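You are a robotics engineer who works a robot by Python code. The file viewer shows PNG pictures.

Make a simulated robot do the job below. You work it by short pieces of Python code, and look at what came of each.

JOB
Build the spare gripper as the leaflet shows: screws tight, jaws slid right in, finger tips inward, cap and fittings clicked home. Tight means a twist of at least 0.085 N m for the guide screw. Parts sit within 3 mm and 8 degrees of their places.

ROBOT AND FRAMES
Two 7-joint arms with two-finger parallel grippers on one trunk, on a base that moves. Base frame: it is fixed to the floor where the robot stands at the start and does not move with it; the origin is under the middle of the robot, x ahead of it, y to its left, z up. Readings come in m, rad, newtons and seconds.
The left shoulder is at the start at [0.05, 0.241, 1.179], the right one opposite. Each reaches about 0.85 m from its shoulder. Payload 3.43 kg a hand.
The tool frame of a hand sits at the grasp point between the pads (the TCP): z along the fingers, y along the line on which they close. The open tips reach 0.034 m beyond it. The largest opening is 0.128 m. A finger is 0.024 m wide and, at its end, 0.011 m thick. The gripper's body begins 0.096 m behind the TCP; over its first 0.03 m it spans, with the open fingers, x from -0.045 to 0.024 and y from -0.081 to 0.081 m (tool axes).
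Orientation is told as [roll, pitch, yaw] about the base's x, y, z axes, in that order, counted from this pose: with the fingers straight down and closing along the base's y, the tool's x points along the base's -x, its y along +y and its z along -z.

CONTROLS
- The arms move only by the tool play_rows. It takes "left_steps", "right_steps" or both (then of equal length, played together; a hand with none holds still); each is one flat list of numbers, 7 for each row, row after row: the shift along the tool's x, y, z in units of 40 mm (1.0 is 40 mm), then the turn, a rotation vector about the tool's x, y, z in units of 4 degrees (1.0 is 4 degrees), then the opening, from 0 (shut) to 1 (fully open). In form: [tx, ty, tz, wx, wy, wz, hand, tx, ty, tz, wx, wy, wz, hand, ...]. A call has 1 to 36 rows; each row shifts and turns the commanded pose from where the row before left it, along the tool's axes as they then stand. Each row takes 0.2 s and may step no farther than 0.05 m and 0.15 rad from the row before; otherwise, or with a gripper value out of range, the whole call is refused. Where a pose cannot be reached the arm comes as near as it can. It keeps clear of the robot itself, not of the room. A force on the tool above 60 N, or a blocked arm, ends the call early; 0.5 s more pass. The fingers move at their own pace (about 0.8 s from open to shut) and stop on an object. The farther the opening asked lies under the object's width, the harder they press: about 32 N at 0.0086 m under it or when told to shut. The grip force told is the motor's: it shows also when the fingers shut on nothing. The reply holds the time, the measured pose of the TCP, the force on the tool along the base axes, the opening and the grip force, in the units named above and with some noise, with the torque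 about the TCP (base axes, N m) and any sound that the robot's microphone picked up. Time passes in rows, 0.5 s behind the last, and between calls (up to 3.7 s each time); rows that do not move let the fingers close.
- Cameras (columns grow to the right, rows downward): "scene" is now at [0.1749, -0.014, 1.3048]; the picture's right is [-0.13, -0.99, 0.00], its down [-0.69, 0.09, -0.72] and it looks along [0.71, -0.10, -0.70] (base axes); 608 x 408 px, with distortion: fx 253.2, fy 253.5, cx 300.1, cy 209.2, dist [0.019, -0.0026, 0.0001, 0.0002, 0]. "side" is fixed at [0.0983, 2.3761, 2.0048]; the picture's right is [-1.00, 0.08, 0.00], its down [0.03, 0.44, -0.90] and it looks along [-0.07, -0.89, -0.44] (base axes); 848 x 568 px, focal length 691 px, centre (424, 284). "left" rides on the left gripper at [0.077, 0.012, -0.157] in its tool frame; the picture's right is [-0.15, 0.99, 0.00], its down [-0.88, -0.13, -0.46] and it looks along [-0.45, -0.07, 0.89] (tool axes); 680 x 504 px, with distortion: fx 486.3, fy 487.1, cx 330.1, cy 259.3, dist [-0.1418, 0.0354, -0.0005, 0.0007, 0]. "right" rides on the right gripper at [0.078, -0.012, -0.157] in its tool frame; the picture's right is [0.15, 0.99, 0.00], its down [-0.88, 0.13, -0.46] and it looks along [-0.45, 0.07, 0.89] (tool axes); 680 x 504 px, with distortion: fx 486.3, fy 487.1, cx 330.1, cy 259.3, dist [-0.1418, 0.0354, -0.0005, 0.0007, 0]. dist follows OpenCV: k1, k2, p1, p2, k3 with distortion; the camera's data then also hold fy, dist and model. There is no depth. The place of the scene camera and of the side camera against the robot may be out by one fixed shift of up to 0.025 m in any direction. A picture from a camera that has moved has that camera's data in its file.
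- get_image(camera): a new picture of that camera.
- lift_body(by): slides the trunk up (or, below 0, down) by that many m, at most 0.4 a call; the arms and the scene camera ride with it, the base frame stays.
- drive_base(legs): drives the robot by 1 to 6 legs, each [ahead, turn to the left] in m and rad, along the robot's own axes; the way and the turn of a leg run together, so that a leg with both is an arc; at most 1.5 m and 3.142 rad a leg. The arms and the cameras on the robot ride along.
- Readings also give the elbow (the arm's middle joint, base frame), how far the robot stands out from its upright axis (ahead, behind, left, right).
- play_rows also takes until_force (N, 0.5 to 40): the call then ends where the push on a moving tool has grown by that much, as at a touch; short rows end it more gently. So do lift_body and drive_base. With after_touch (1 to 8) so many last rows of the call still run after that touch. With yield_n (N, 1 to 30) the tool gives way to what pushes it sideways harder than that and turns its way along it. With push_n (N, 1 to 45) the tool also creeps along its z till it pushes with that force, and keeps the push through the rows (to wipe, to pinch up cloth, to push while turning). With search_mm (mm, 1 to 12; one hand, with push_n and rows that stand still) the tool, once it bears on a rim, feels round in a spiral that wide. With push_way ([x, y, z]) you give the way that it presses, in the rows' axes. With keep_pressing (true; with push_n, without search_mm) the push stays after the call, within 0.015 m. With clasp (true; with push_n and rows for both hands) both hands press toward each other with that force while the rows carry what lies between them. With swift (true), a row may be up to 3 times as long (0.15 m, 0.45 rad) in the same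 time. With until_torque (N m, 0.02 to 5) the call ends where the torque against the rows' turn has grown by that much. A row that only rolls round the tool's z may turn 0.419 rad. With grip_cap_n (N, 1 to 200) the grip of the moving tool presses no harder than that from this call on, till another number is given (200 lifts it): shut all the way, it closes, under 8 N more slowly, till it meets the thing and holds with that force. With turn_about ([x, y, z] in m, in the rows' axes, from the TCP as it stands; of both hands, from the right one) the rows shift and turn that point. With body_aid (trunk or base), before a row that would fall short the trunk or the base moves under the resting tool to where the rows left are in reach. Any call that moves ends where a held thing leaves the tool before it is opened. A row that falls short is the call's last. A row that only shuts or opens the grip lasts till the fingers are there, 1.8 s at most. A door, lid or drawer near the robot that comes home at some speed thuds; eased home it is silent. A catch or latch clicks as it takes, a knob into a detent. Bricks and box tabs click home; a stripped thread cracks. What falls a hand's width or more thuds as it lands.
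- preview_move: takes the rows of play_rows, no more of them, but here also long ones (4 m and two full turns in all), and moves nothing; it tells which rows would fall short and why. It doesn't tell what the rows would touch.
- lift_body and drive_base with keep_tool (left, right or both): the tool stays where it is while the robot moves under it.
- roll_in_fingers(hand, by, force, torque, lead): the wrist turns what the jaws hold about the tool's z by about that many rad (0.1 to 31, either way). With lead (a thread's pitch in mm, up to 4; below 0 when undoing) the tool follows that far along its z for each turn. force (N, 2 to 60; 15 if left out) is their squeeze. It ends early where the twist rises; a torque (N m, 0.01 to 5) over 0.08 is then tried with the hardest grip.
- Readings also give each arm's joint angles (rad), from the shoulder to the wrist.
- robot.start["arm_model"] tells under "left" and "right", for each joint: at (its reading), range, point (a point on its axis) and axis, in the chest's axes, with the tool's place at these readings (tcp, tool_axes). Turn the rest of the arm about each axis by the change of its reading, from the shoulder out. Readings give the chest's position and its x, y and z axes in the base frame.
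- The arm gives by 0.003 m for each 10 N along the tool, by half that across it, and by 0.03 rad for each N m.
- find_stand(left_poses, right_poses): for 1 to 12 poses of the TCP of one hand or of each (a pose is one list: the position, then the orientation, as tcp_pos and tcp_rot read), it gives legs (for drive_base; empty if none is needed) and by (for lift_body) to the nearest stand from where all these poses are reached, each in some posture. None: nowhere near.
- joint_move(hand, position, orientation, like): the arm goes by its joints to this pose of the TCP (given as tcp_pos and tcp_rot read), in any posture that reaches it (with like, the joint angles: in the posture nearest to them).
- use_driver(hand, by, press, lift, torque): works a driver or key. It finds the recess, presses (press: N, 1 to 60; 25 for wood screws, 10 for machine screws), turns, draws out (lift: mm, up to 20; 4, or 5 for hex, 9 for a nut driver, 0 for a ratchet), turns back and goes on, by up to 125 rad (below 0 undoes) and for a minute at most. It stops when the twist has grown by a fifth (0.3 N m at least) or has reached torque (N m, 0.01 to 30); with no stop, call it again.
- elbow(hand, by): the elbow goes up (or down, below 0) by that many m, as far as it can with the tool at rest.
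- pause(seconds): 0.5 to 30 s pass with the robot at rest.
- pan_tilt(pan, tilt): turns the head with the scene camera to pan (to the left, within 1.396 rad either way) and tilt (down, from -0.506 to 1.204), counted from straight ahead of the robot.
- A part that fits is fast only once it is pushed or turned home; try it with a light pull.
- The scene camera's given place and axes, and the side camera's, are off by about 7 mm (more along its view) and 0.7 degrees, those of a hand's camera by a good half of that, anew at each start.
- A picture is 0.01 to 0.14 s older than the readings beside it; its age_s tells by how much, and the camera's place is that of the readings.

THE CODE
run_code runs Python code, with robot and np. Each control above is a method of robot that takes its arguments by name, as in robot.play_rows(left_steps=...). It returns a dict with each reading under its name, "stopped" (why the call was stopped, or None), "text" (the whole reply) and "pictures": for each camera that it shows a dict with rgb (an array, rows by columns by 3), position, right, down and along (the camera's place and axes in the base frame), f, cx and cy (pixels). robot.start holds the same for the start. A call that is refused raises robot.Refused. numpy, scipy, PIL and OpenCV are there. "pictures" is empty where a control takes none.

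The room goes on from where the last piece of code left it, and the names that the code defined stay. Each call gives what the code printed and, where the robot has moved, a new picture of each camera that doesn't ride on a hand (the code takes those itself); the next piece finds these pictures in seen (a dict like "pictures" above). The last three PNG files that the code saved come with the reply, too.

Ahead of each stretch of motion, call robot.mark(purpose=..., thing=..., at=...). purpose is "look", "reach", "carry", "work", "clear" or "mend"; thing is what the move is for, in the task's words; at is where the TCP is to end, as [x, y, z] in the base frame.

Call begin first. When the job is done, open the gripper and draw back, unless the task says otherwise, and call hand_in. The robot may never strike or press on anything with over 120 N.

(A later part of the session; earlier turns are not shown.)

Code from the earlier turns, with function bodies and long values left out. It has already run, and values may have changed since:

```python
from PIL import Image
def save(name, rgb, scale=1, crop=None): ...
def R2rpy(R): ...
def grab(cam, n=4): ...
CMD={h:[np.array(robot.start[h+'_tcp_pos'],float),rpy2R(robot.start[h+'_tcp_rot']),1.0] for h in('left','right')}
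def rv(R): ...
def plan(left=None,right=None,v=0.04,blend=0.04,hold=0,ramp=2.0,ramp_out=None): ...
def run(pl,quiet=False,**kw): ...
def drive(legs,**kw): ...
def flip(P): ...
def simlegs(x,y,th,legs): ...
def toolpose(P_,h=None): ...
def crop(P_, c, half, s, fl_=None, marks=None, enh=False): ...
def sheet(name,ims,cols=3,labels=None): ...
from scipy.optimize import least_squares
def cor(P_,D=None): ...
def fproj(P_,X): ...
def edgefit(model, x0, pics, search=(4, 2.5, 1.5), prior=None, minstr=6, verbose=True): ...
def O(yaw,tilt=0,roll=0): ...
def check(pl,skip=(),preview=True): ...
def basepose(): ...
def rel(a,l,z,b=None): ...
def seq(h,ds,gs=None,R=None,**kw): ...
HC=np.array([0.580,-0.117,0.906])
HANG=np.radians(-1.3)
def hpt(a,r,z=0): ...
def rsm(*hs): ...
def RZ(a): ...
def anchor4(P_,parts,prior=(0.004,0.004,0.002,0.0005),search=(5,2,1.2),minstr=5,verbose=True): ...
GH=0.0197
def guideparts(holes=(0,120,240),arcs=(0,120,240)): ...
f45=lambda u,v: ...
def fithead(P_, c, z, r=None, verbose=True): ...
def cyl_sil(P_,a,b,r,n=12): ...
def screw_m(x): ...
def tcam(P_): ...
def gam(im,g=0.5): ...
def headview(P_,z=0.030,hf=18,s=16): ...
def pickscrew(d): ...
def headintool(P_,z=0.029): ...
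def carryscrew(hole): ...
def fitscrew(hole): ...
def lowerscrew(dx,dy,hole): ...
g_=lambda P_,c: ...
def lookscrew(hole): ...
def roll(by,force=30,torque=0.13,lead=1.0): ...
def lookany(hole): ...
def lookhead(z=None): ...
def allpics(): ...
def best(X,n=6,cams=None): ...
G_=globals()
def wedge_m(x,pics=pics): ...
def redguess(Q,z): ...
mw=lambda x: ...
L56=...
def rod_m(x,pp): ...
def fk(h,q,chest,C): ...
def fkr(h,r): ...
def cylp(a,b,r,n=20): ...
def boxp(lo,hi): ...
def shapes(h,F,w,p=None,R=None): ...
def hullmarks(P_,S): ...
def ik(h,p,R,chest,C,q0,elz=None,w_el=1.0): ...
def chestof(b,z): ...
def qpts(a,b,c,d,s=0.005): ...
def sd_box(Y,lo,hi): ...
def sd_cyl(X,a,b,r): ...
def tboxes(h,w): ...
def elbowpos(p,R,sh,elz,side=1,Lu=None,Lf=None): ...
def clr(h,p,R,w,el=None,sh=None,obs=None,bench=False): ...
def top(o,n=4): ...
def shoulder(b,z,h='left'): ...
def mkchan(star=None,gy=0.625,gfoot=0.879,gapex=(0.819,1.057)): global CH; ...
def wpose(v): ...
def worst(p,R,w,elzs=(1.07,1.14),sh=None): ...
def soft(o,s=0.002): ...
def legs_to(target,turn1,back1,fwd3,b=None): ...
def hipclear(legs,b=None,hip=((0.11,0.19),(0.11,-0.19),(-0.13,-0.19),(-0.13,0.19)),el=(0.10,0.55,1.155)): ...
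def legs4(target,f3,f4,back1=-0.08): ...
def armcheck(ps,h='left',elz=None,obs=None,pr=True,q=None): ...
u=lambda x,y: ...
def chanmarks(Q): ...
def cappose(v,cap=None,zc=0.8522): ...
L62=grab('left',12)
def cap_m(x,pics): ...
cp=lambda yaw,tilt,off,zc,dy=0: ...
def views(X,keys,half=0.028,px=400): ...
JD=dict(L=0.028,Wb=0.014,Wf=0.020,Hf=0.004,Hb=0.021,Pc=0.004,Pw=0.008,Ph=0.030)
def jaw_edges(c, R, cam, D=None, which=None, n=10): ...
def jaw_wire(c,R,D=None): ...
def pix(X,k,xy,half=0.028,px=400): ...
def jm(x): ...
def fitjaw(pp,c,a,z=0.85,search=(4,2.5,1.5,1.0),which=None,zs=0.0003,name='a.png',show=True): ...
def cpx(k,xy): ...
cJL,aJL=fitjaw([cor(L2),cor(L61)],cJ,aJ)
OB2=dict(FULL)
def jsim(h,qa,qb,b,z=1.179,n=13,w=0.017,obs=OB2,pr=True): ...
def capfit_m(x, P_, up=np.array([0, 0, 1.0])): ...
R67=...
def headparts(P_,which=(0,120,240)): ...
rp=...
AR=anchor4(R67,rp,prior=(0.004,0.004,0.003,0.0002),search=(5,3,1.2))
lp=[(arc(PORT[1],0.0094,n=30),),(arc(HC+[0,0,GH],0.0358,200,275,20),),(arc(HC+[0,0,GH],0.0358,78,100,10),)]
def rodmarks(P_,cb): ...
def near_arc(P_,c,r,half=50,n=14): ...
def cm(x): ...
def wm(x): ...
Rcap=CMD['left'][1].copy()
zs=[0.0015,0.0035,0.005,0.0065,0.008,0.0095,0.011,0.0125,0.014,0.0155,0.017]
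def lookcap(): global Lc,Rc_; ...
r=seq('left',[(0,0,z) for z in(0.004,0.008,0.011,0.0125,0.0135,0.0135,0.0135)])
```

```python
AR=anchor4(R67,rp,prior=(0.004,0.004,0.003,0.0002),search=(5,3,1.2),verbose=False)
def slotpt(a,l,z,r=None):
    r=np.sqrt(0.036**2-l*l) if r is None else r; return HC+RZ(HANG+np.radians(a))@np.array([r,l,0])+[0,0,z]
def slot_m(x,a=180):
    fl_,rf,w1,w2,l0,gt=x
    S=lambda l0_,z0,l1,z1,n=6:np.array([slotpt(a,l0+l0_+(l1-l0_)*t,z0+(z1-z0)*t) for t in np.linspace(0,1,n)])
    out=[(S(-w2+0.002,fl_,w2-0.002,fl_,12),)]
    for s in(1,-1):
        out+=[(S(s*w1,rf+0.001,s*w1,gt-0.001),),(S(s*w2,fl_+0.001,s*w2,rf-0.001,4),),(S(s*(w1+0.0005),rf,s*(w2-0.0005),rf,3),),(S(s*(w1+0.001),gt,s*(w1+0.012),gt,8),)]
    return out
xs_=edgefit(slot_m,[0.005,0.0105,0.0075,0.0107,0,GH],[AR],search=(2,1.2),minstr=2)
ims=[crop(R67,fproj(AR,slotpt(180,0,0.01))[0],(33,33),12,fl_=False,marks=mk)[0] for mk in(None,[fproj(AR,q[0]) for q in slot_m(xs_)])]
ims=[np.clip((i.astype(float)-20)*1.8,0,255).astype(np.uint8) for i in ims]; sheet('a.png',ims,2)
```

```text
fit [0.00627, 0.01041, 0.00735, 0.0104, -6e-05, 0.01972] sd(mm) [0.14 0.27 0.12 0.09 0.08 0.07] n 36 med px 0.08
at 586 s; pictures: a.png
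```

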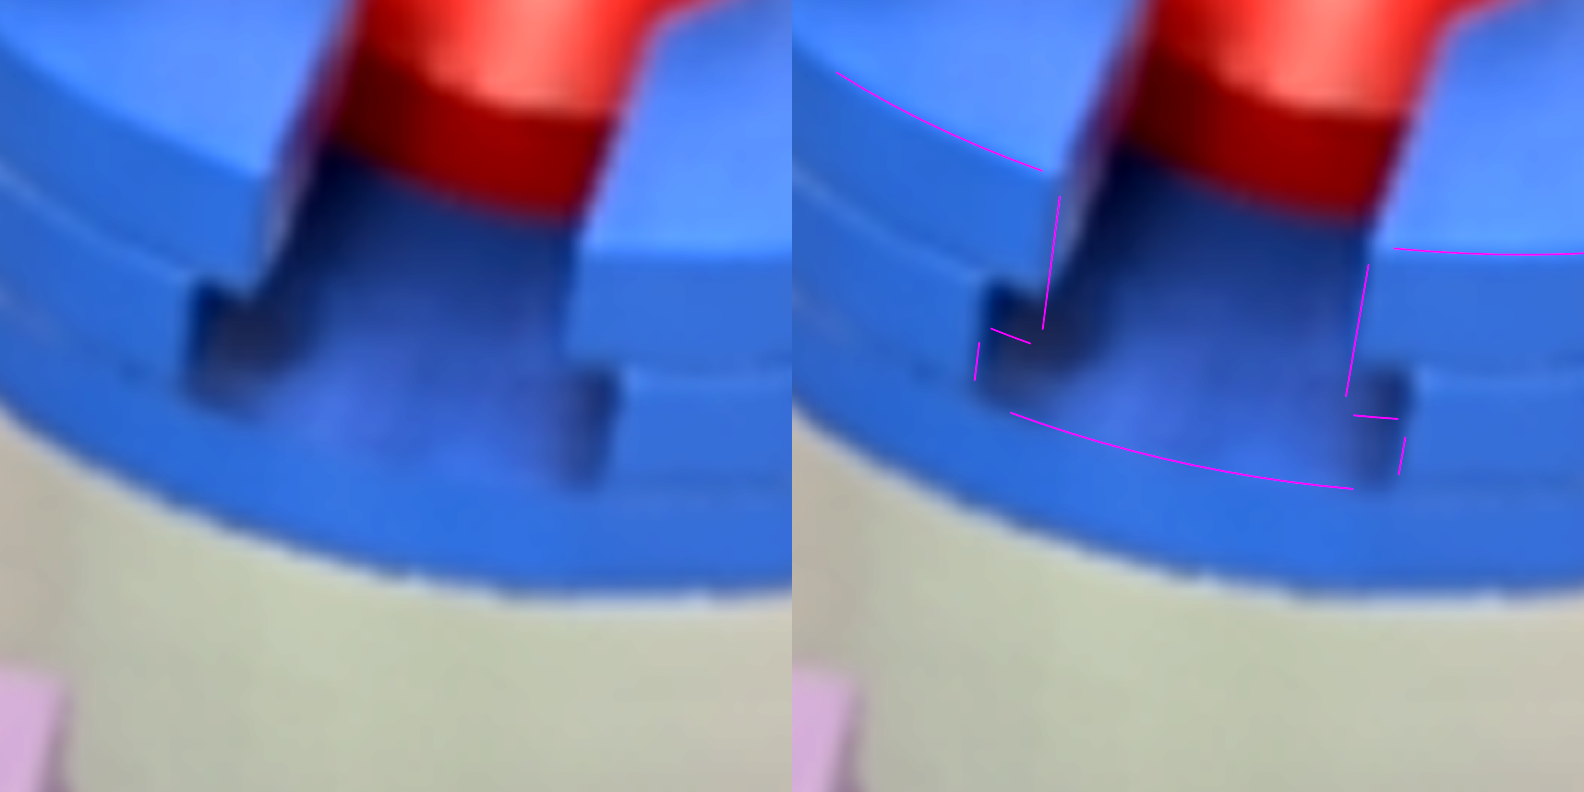

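```python
cJM,aJM=fitjaw([cor(R67)],(0.513,0.018),-121.7,show=False)
def footmarks(P_,c,a):
    R=RZ(np.radians(a)); out=[]
    for z in(0,0.006): out.append(fproj(P_,c+np.array([(-0.0139,-0.0075,z),(-0.0114,-0.010,z),(0.0139,-0.010,z),(0.0139,0.010,z),(-0.0114,0.010,z),(-0.0139,0.0075,z),(-0.0139,-0.0075,z)])@R.T))
    return out
ims=[];ims2=[]
for P_,c,a in((cor(R67),cJM,aJM),(cor(L62),cJL,aJL),(cor(L56),*fitjaw([cor(L56)],(0.513,0.018),-121.7,show=False))):
    hf=0.024*486/np.linalg.norm(P_['position']-c)
    ims.append(crop(P_,fproj(P_,c+[0,0,0.008])[0],hf,270/hf,fl_=False,enh=True)[0][:538,:538]); ims2.append(crop(P_,fproj(P_,c+[0,0,0.008])[0],hf,270/hf,fl_=False,marks=footmarks(P_,c,a))[0][:538,:538])
sheet('a.png',ims+ims2,3)
```

```text
fit [0.51136, 0.01719, 0.85005, -0.2126] sd(mm) [0.28 0.22 0.29 0.89] n 68 med px 0.13
jaw [0.5114 0.0172 0.8501] -121.8
fit [0.51367, 0.01782, 0.84997, -0.21331] sd(mm) [0.15 0.08 0.29 0.72] n 71 med px 0.12
jaw [0.5137 0.0178 0.85  ] -122.2
at 586 s; pictures: a.png
```

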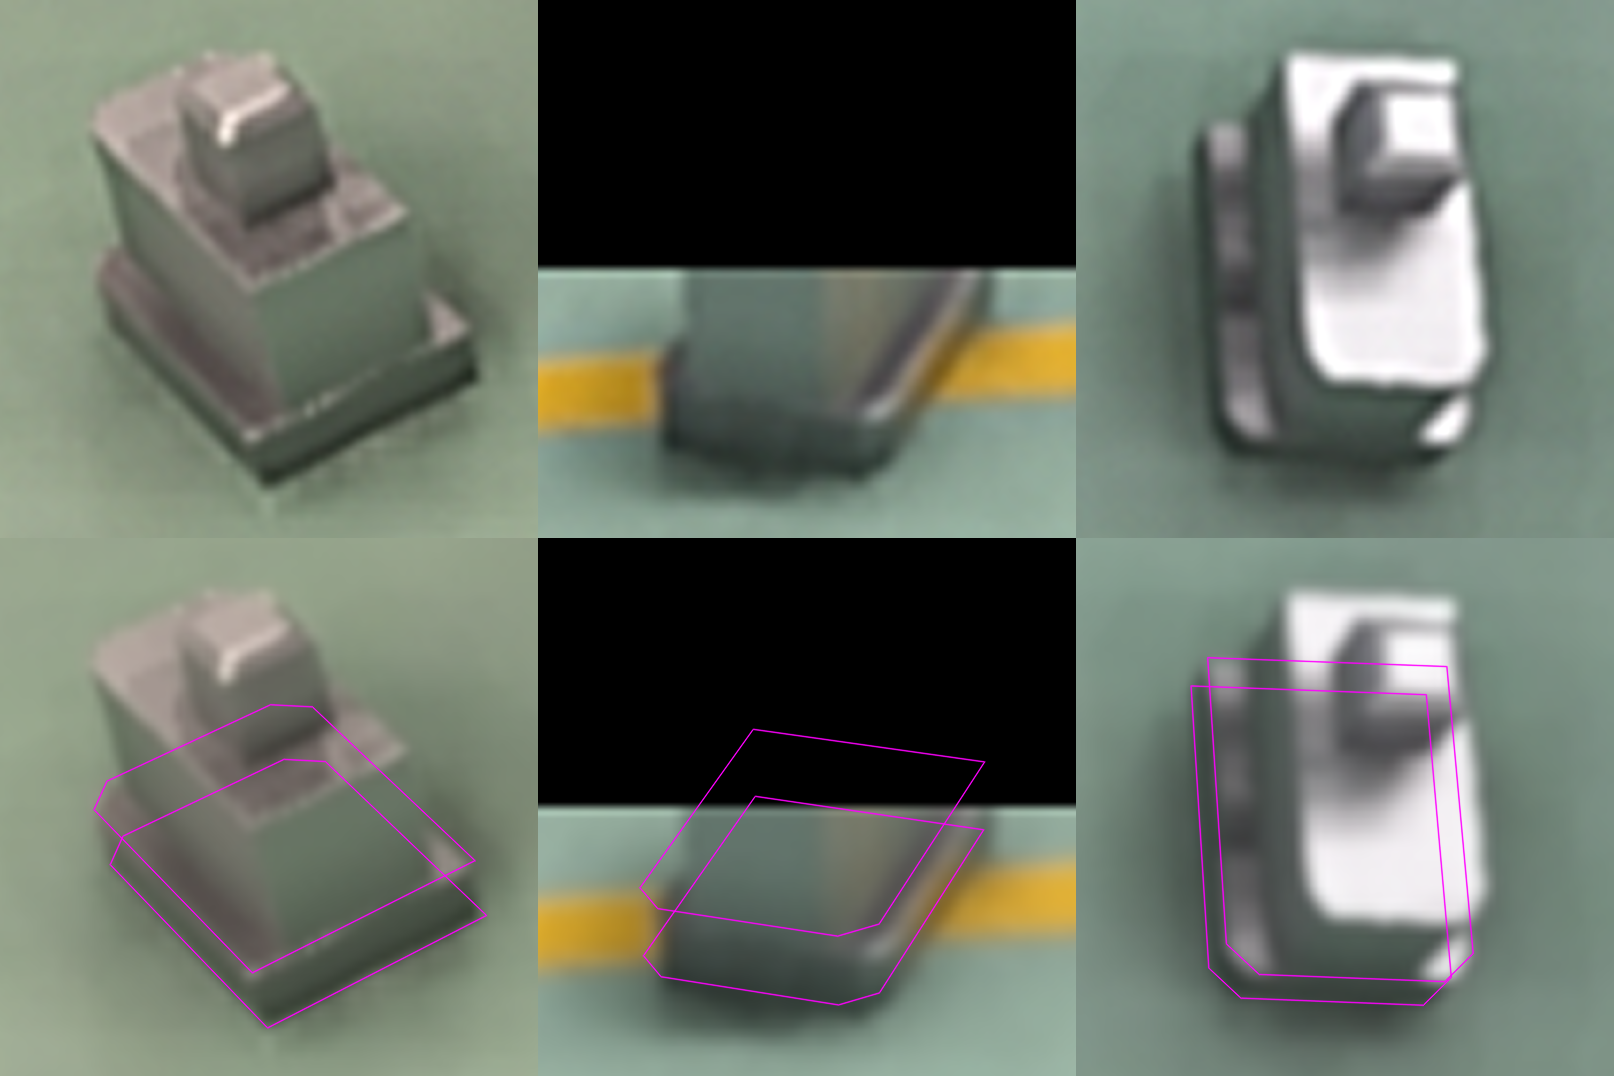

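```python
JD.update(Hf=0.006); SLOTZ=0.0062
robot.mark(purpose='clear',thing='cap',at=rel(0.42,0.20,1.15).round(3).tolist())
p,R,g=CMD['left']; p=p+[0,0,-0.003]; g1=0.026/0.128
run({'left':[(p,R,0),(p,R,g1)]},quiet=True); rsm('right')
b=basepose(); hd=np.degrees(b[2]); BG2=np.array([0.257,0.355,0.06])
rj=RZ(-BG2[2])@(np.array([0.511,0.0145,0])-[BG2[0],BG2[1],0])
pl=plan(left=[(p+[0,0.012,0.04],R,g1),(rel(0.42,0.20,1.15),O(112+hd,55),0.25)],
        right=[(rel(0.38,-0.16,1.0),O(-150+np.degrees(0)-15,45),0.25),(rel(rj[0],rj[1],1.01),O(-121.7-np.degrees(BG2[2])+hd,0),0.22)],v=0.04,blend=0.03)
o=armcheck([(p,R,g) for p,R,g in pl['left']],obs=OB2,pr=False); print([x[3][0] for x in o][::2],o[-1])
if check(pl,skip=('housing',)):
    r=run(pl); print(r['left_elbow'],r['right_elbow'],r['left_joint angles'],r['right_joint angles'],r['stands out'])
    b=basepose(); v=least_squares(lambda v:simlegs(*b,[[v[0],0],[v[1],BG2[2]-b[2]]])[:2]-BG2[:2],[-0.07,0.03]).x
    l=[[float(v[0]),0.0],[float(v[1]),float(BG2[2]-b[2])]]; print(l)
    S68=grab('scene',6); save('a.png',S68['rgb'],6,(215,200,315,300))
```

```text
[('tip+/rod', 6.5), ('tip+/rod', 41.5), ('tip+/rod', 76.5), ('elbow/star', 126.0), ('elbow/star', 40.4), ('elbow/star', 44.0), ('elbow/star', 46.9)] (12, 58.6, [0.81, 0.415, 1.216], [('elbow/star', 46.9), ('upper/star', 60.7), ('fore/star', 64.8)], [-1.13, 1.8, 1.59, 2.36, 1.8, -0.9, -2.98])
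left 13 rows; min clearance [(6.5, 'rod', 4, 0), (20.1, 'rod', 4, 1), (41.5, 'rod', 4, 2)]
right 13 rows; min clearance [(105.5, 'rod', 4, 0), (999, '', 0, 1), (999, '', 0, 2)]
every row is in reach
left pos [0.6288 0.0077 1.1493] rpy [ 0.  54.7 48. ] err mm [-1.1 -0.2 -0.7] F [-0.1, 0.8, 0.1] T [-0.02, 0.0, 0.03] w 0.034 gf 0.9
right pos [ 0.049  -0.0646  1.0091] rpy [ -0.1   0.  170.6] err mm [ 0.4 -0.1 -0.9] F [-0.2, 0.3, 0.3] T [-0.01, -0.01, -0.04] w 0.0298 gf 0.0
  t 590.5 stopped: None | base [0.2681, 0.3003, -1.127] chest z 1.1776 ["left joints allow a turn about the tool's z of: [2.269, -4.712]", "right joints allow a turn about the tool's z of: [0.0, 0.0]", 'stops so far: 3']
[0.7182, 0.4272, 1.3973] [-0.2128, 0.0368, 1.1429] [-0.049, 2.358, -0.033, 2.073, 0.223, 0.74, -1.529] [2.403, 1.758, -2.011, 2.513, -1.335, 1.908, -0.129] [0.459, 0.28, 0.532, 0.615]
[[-0.07602277123562257, 0.0], [0.027644639195514336, 1.1821764364682594]]
at 590 s; pictures: scene, side, a.png
```

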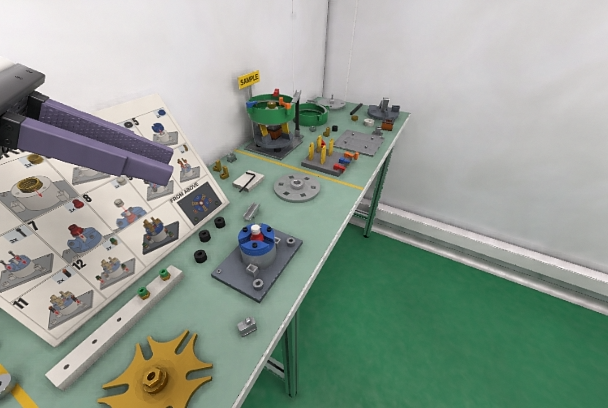

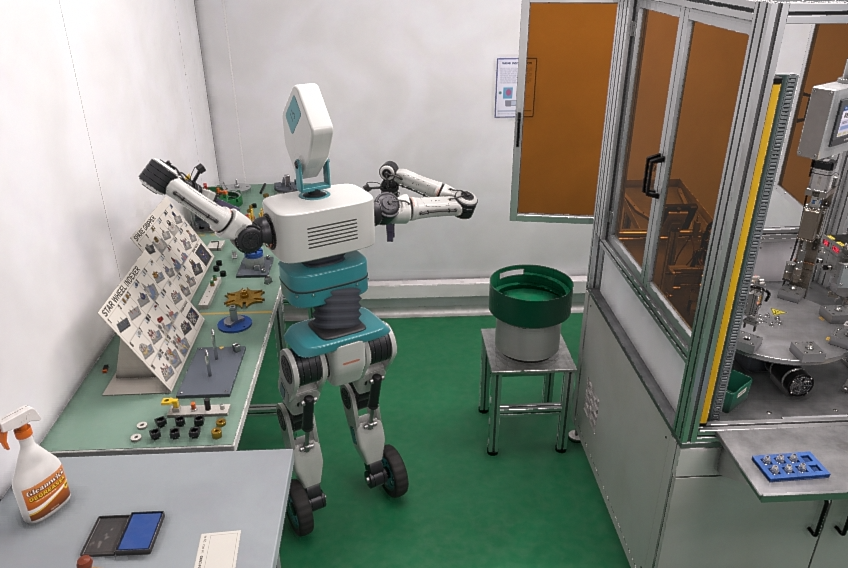

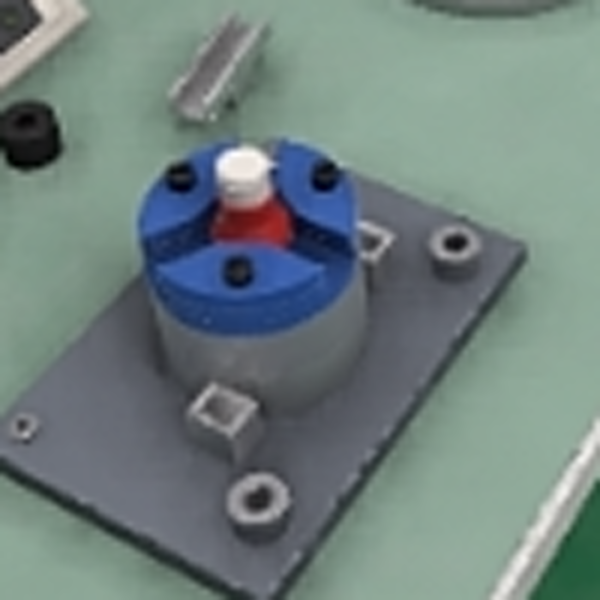

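```python
BG2=np.array([0.257,0.42,0.06])
b=basepose(); v=least_squares(lambda v:simlegs(*b,[[v[0],0],[v[1],BG2[2]-b[2]]])[:2]-BG2[:2],[-0.07,0.03]).x
l=[[float(v[0]),0.0],[float(v[1]),float(BG2[2]-b[2])]]; print(l)
robot.mark(purpose='reach',thing='jaw',at=[0.511,0.0145,0.899])
r=drive(l); rsm('left','right')
aJM=-121.8; cJM=np.array([0.5128,0.0177,0.85])
def jawgrip(c,a,along=0.005,depth=0.0043,flipcam=False):
    R=O(a+(180 if flipcam else 0)); return np.array(c)+RZ(np.radians(a))@[along,0,0]+[0,0,0.0193-depth+0.034],R
pg,Rg=jawgrip(cJM,aJM)
pl=plan(right=[(pg+[0,0,0.06],Rg,0.028/0.128),(pg+[0,0,0.022],Rg,0.028/0.128)],v=0.035,blend=0.03)
if check(pl):
    r=run(pl); print(r['right_elbow'],r['right_joint angles'])
    R69=grab('right',12); Q=cor(R69); pt,Rt=toolpose(R69)
    c,a=fitjaw([Q],cJM+[*(pt-CMD['right'][0])[:2]*0,0],aJM); print((jawgrip(c,a)[0]-pt)*1e3,np.degrees(R2rpy(Rt)))
```

```text
[[-0.17659731665979733, 0.0], [0.08130506047520768, 1.1821764364682594]]
left pos [0.6585 0.6549 1.1496] rpy [  0.1  54.9 116.5] err mm [0. 0. 0.] F [0.5, 0.0, 0.6] T [-0.01, -0.01, -0.01] w 0.0318 gf 0.1
right pos [0.5137 0.0891 1.0102] rpy [  -0.1   -0.2 -120.7] err mm [0. 0. 0.] F [0.0, 0.2, 0.2] T [0.06, -0.02, 0.02] w 0.0298 gf 0.0
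  t 595.0 stopped: None | base [0.2519, 0.4252, 0.071] chest z 1.1783 ['stops so far: 3']
stands out [0.459, 0.28, 0.532, 0.615] chest [0.2538, 0.4251, 1.1783] [[0.9972, 0.075, -0.0001], [-0.075, 0.9972, 0.0001], [0.0001, -0.0001, 1.0]]
right 6 rows; min clearance [(81.5, 'housing', 5, 5), (83.4, 'housing', 5, 4), (86.1, 'housing', 4, 3)]
every row is in reach
right pos [0.5101 0.0139 0.9216] rpy [  -0.2   -0.3 -121.6] err mm [-0.1  0.4  0.6] F [0.9, -0.2, -0.2] T [-0.04, 0.04, -0.02] w 0.0287 gf 0.1
  t 596.8 stopped: None | base [0.2519, 0.4252, 0.071] chest z 1.1758 ["right joints allow a turn about the tool's z of: [3.491, -2.443]", 'stops so far: 3']
[0.2383, -0.1074, 1.1312] [1.911, 2.011, -1.906, 2.403, -1.686, 1.667, -0.534]
fit [0.51305, 0.01723, 0.85005, -0.21421] sd(mm) [0.09 0.12 0.3  0.83] n 44 med px 0.29
jaw [0.513  0.0172 0.8501] -122.7
[  0.8968  -0.4509 -21.2073] [  -0.0096   -0.2527 -121.5487]
at 597 s; pictures: scene, side, a.png
```

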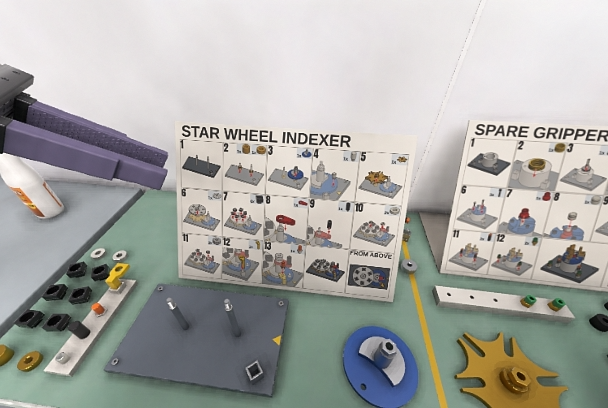

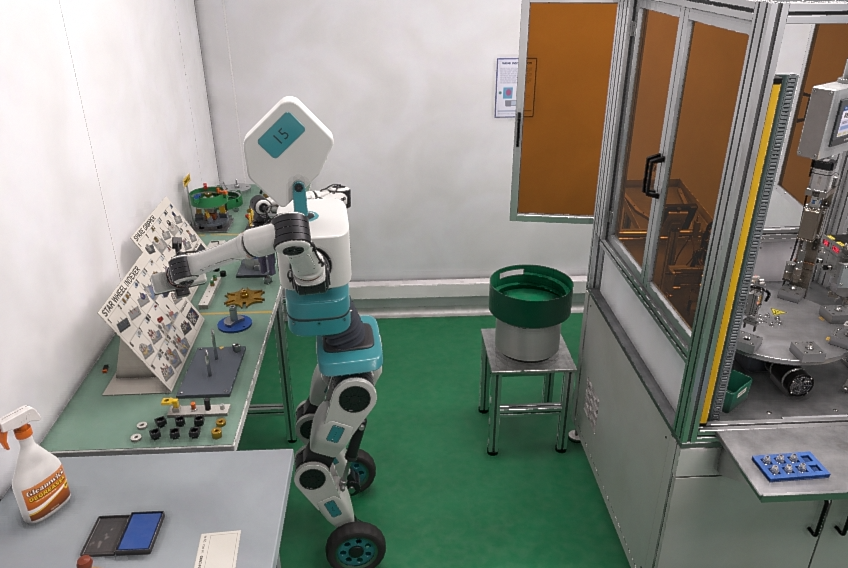

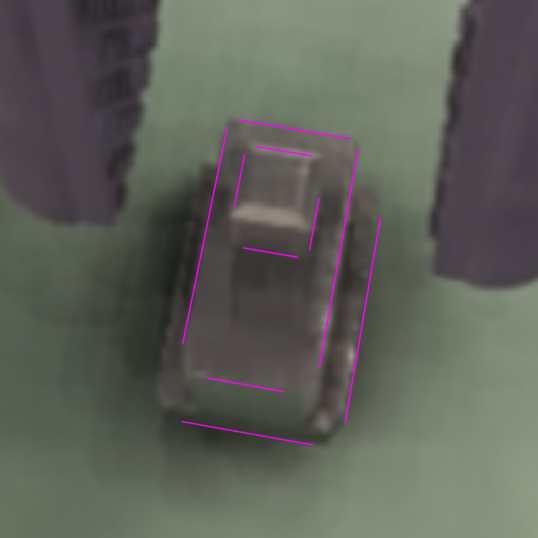

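```python
p0,R0_,g=CMD['right']; p0=p0.copy(); d=np.array([0.0009,-0.00045,-0.0215]); pg=p0+d; gs=0.022/0.128; R=O(-122.3)
robot.mark(purpose='reach',thing='jaw',at=pg.round(4).tolist())
r=run({'right':[(p0+d*[0.7,0.7,0.3],R,gs),(p0+d*[1,1,0.75],R,gs),(pg,R,gs),(pg,R,0)]},grip_cap_n=200)
R70=grab('right',12); Q=cor(R70); pt,Rt=toolpose(R70)
c,a=fitjaw([Q],c,a,which=('to','ti','fe','pf','pe','pb','pn'))
JT=((c-pt)@Rt,Rt.T@RZ(np.radians(a))); print('jaw in tool',JT[0],np.degrees(rv(JT[1]@np.diag([-1,1,-1]))))
Image.fromarray(gam(crop(R70,fproj(Q,c+[0,0,0.015])[0],(70,70),7,marks=[fproj(Q,e) for e in jaw_wire(c,RZ(np.radians(a)))])[0],0.7)).save('a.png')
```

```text
right pos [0.5094 0.015  0.8999] rpy [   0.1   -0.1 -122.1] err mm [-1.7  2.   0.4] F [-0.5, -0.3, 0.4] T [0.01, 0.01, -0.03] w 0.0131 gf 31.7
  t 598.2 stopped: None | base [0.2519, 0.4252, 0.071] chest z 1.1758 ["right joints allow a turn about the tool's z of: [3.491, -2.443]", 'stops so far: 3']
fit [0.51328, 0.01761, 0.84997, -0.21342] sd(mm) [0.1  0.13 0.3  1.49] n 28 med px 0.12
jaw [0.5133 0.0176 0.85  ] -122.3
jaw in tool [ 0.0048 -0.0003  0.049 ] [0.2255 0.0336 0.2566]
at 598 s; pictures: scene, side, a.png
```

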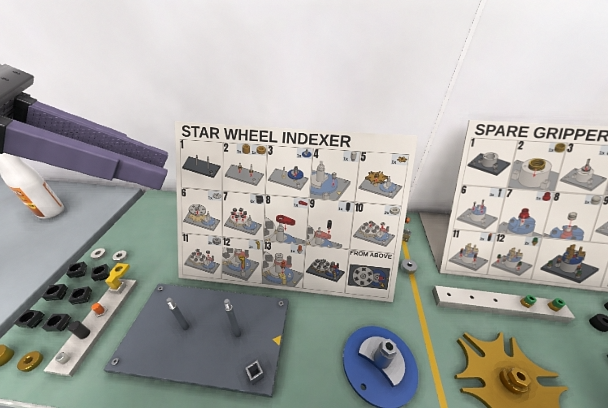

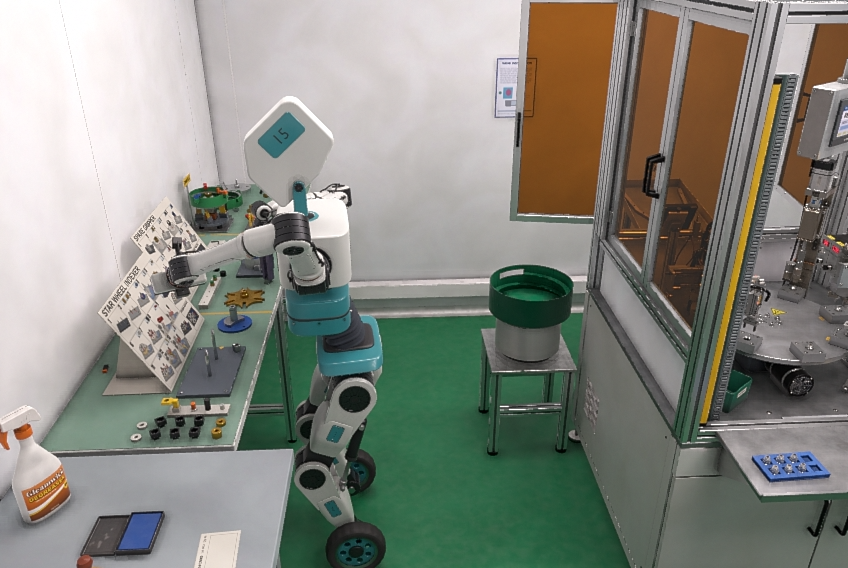

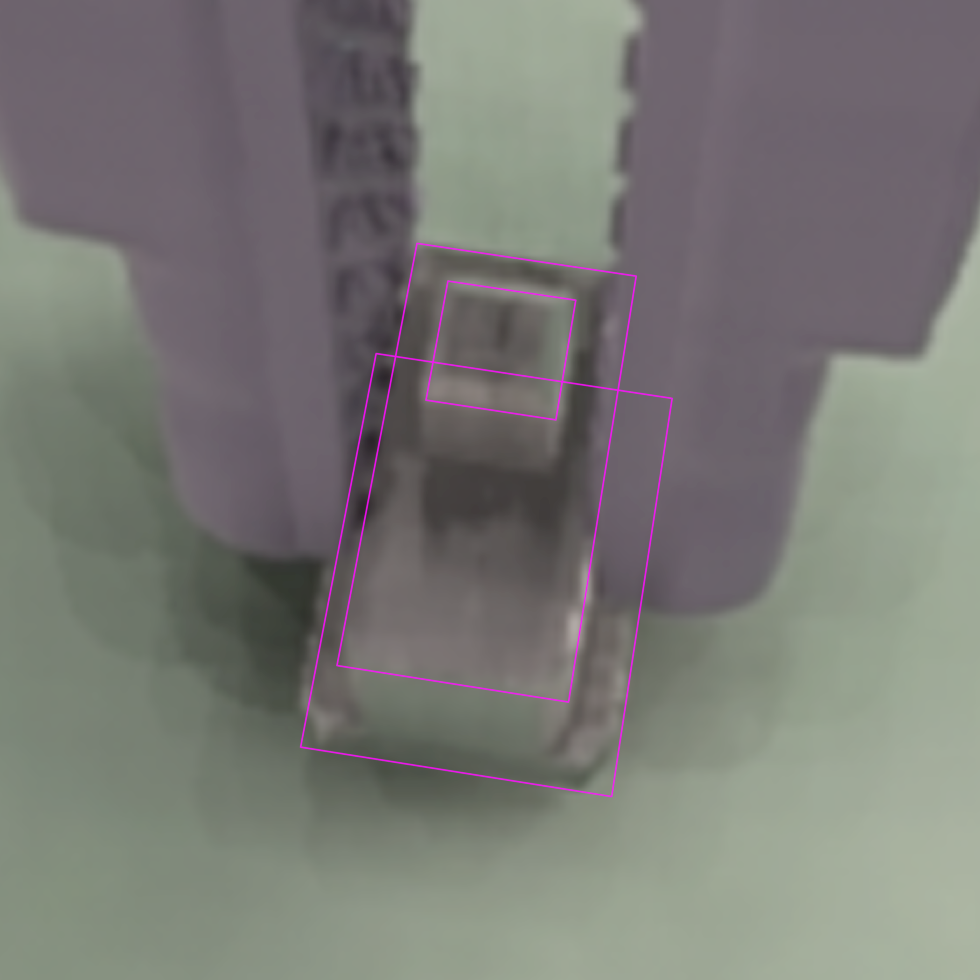

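```python
import inspect
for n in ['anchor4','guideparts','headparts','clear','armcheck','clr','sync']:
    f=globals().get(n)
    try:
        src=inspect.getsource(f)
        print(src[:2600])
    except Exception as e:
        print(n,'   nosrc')
P=grab('right'); save('a.png',flip(P) if not isinstance(flip(P),dict) else flip(P)['rgb'],2)
S=grab('scene'); save('b.png',S['rgb'],2)
```

```text
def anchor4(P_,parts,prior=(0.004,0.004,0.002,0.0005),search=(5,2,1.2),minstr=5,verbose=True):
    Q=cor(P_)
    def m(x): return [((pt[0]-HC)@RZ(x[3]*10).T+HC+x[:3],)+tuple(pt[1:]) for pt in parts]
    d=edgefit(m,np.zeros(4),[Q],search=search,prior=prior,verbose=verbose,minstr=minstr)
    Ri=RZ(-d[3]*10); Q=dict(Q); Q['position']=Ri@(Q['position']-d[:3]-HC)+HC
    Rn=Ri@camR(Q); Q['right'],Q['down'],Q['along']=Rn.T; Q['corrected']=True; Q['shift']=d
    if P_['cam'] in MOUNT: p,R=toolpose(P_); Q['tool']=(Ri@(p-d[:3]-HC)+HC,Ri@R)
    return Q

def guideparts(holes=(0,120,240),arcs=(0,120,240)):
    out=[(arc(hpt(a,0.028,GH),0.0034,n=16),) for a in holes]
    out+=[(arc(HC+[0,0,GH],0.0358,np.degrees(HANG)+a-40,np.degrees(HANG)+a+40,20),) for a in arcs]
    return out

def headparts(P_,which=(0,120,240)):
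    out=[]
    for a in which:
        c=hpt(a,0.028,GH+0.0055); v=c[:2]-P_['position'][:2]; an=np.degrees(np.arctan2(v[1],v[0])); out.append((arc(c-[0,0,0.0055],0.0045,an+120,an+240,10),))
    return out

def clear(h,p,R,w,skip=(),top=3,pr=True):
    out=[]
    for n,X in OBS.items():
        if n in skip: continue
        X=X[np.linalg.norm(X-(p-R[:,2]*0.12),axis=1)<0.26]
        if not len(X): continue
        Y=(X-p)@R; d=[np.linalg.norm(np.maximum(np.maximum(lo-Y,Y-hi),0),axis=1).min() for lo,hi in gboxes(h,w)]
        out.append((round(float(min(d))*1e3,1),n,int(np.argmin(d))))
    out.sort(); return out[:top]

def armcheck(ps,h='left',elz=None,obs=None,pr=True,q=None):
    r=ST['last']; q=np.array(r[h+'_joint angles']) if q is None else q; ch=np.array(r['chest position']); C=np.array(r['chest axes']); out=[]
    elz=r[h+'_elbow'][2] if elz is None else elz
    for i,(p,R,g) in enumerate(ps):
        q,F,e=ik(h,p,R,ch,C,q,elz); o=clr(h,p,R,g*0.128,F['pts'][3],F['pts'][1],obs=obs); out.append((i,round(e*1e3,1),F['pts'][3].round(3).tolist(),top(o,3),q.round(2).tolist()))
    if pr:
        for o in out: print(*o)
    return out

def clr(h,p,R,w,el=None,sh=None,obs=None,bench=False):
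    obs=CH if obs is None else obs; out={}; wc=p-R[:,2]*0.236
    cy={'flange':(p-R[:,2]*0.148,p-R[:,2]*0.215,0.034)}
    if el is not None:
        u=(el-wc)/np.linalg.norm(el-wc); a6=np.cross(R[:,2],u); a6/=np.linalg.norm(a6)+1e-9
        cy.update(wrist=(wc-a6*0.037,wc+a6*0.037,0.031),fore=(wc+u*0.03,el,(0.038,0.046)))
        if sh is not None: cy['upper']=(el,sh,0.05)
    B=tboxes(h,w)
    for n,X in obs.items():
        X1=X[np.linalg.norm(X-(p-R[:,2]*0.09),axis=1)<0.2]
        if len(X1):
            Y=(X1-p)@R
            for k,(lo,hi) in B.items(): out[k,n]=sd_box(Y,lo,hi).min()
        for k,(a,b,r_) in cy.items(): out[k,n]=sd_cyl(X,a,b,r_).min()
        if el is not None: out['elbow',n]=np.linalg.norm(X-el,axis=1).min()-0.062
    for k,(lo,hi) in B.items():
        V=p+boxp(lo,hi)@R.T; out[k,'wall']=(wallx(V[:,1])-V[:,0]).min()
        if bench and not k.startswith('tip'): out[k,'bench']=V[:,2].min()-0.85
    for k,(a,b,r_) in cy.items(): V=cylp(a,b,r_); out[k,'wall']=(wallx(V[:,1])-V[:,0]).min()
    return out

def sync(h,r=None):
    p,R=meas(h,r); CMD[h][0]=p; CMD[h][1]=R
at 598 s; pictures: a.png, b.png
```

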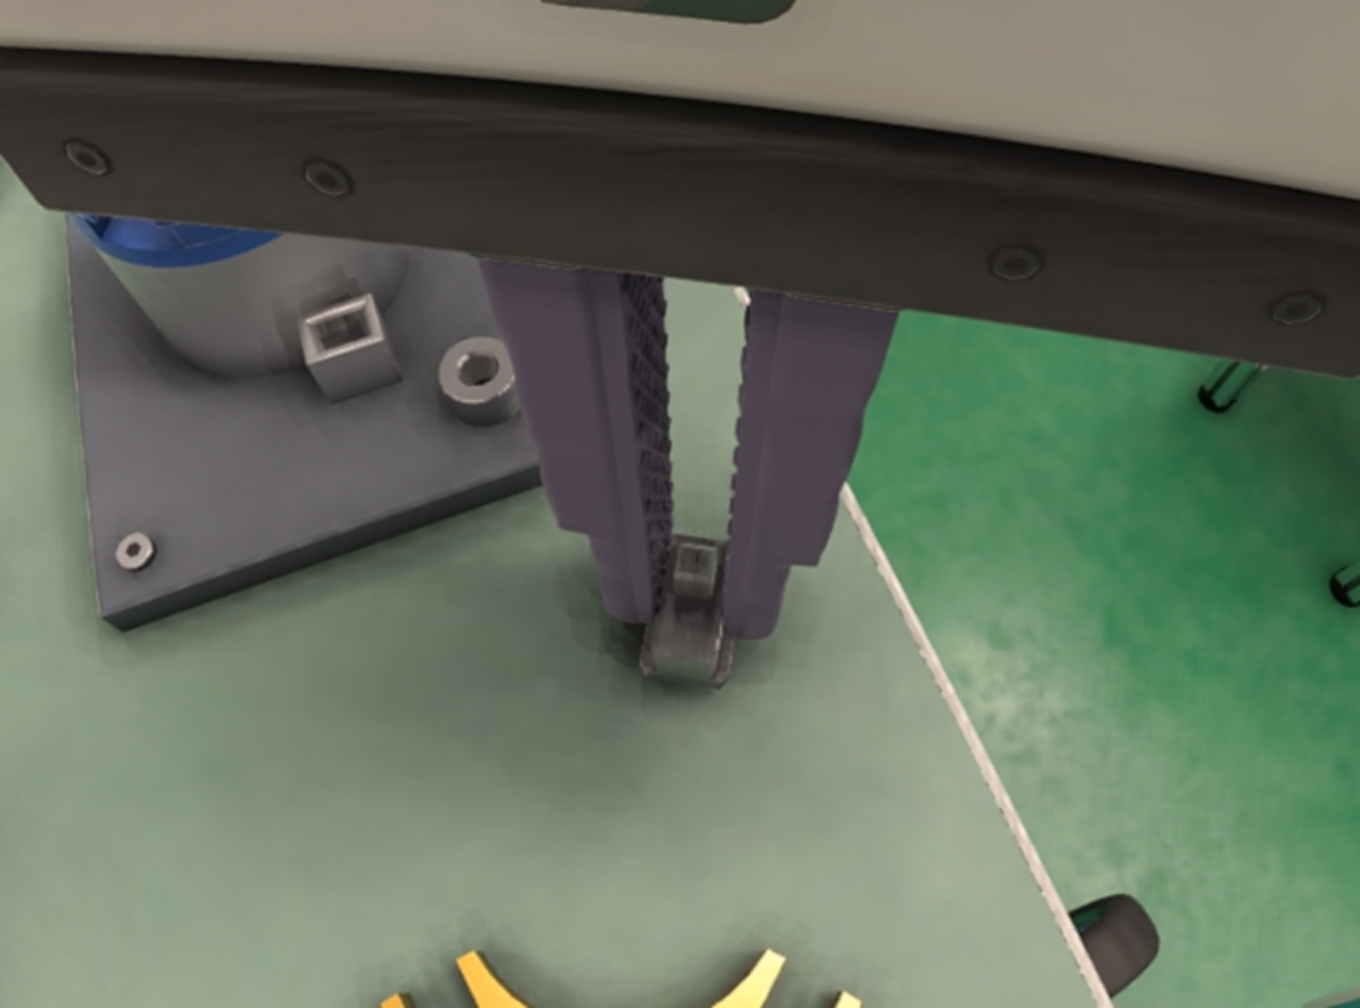

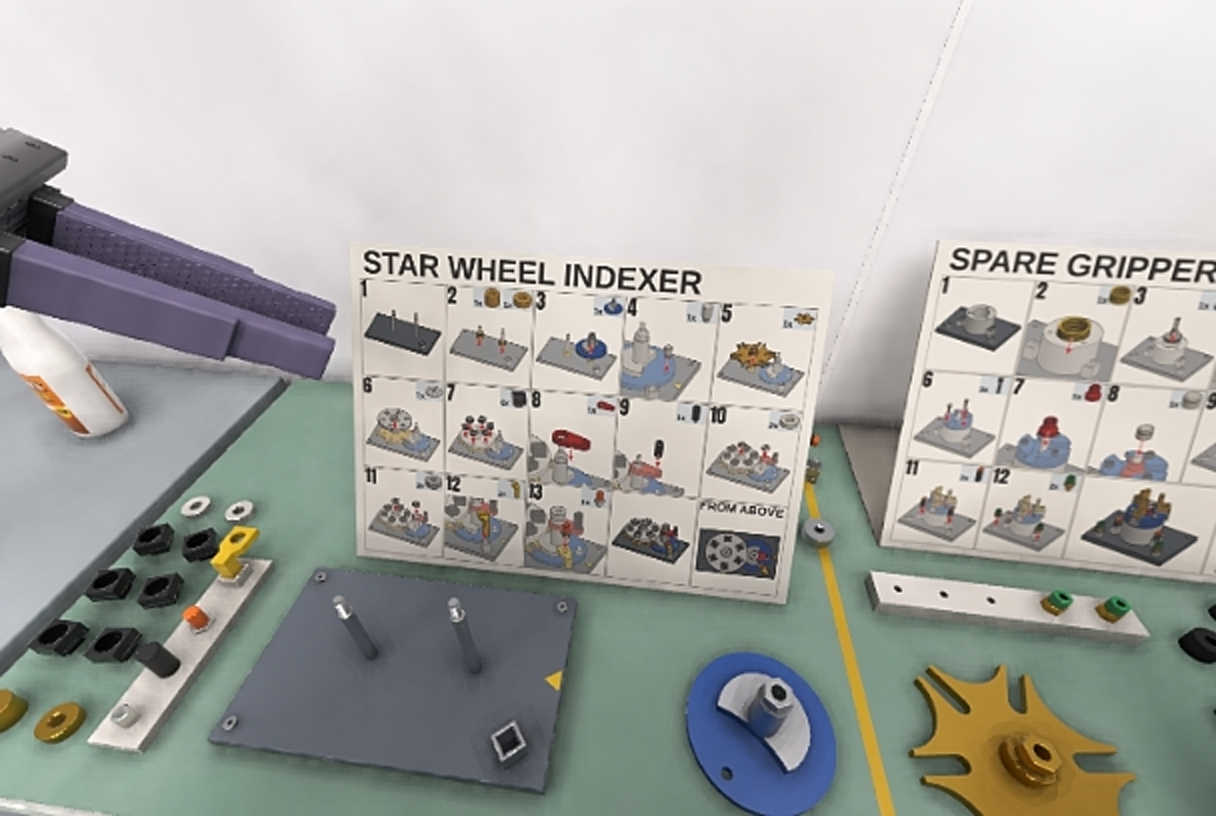

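```python
print(SLOTZ,GH)
def jawpose(a,r,dz=0,l=0,jt=None):
    jt=JT if jt is None else jt
    Rj=RZ(HANG+np.radians(a)); c=HC+Rj@np.array([r,l,0])+[0,0,SLOTZ+dz]
    R=O(np.degrees(HANG)+a)
    return c-R@jt[0],R
pe,Re=jawpose(180,0.056,0.0005)
p0,R0,_=CMD['right']
print(pe,p0)
pl=plan(right=[(p0+[0,0,0.035],R0,0),(np.array([0.512,-0.03,0.967]),O(-145),0),(pe+[-0.006,0.01,0.003],Re,0),(pe,Re,0)],v=0.03,blend=0.03,hold=1)
check(pl)
for p,R,g in pl['right']: 
    c=p+R@JT[0]; print(c.round(4),np.degrees(R2rpy(R)).round(0),round(np.linalg.norm((c-HC)[:2]),4))
```

```text
0.0062 0.0197
[ 0.5192 -0.1159  0.9617] [0.5111 0.013  0.8995]
right 15 rows; min clearance [(25.2, 'housing', 4, 13), (25.2, 'housing', 4, 14), (28.8, 'housing', 4, 12)]
every row is in reach
[0.5134 0.0172 0.8579] [   0.    0. -122.] 0.1498
[0.5135 0.0164 0.8786] [   0.    0. -123.] 0.1491
[0.5139 0.0082 0.8921] [   0.    0. -127.] 0.1416
[ 0.5146 -0.0028  0.9002] [   0.    0. -133.] 0.1316
[ 0.5151 -0.0139  0.9083] [   0.    0. -138.] 0.1218
[ 0.5157 -0.0251  0.915 ] [   0.    0. -144.] 0.1121
[ 0.5162 -0.037   0.9176] [   0.    0. -150.] 0.1024
[ 0.5166 -0.0492  0.9173] [   0.    0. -155.] 0.0928
[ 0.517  -0.0615  0.917 ] [   0.    0. -161.] 0.084
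[ 0.5173 -0.0738  0.9166] [   0.    0. -167.] 0.0761
[ 0.5176 -0.0861  0.9163] [   0.    0. -172.] 0.0696
[ 0.5179 -0.0984  0.9159] [   0.    0. -178.] 0.0648
[ 0.5204 -0.1096  0.9145] [  0.   0. 179.] 0.0601
[ 0.524  -0.1157  0.9127] [  0.   0. 179.] 0.056
[ 0.524  -0.1157  0.9127] [  0.   0. 179.] 0.056
at 598 s; pictures: scene, side
```

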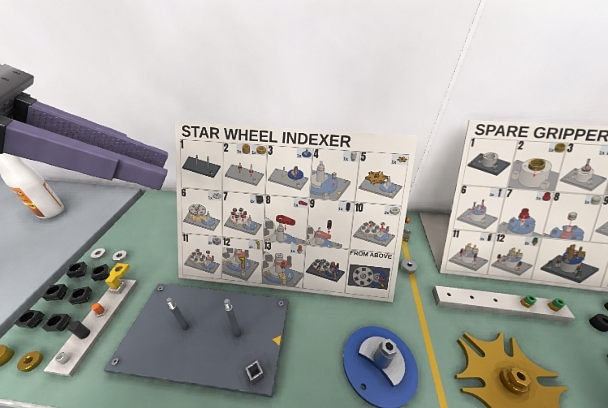

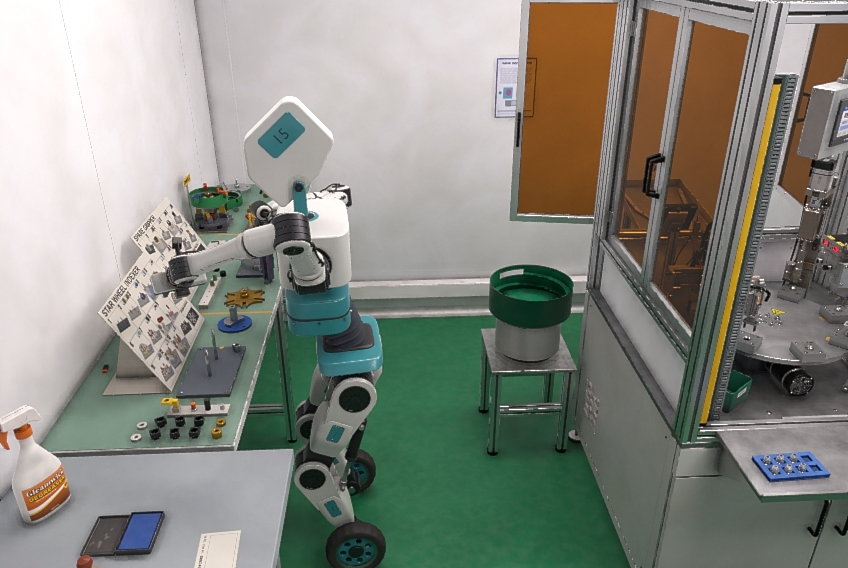

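```python
robot.mark(purpose='carry',thing='jaw',at=pe.tolist())
r=run(pl)
R71=grab('right'); G_['R71']=R71
A=anchor4(R71,guideparts(holes=(),arcs=(0,120,240)),prior=(0.004,0.004,0.003,0.0003),search=(6,3,1.2))
print(A['tool'][0],np.degrees(R2rpy(A['tool'][1])).round(2),CMD['right'][0])
save('a.png',flip(R71) if not isinstance(flip(R71),dict) else flip(R71)['rgb'],2)
im,_=crop(R71,fproj(A,hpt(180,0.03,0.015))[0],(90,90),6,enh=True)
Image.fromarray(im).save('b.png')
```

```text
right pos [ 0.5202 -0.1154  0.9607] rpy [  0.4  -0.2 178.6] err mm [ 1.   0.5 -1. ] F [-0.9, -0.9, -1.5] T [0.0, -0.02, 0.03] w 0.0131 gf 31.9
  t 601.6 stopped: None | base [0.2519, 0.4252, 0.071] chest z 1.176 ["right joints allow a turn about the tool's z of: [2.967, -2.967]", 'stops so far: 3']
fit [-0.00295, 0.00138, -0.00158, -1e-05] sd(mm) [0.12 0.06 0.36 0.3 ] n 44 med px 0.24
[ 0.5205 -0.1167  0.9628] [  0.45  -0.13 178.84] [ 0.5192 -0.1159  0.9617]
at 602 s; pictures: scene, side, a.png, b.png
```

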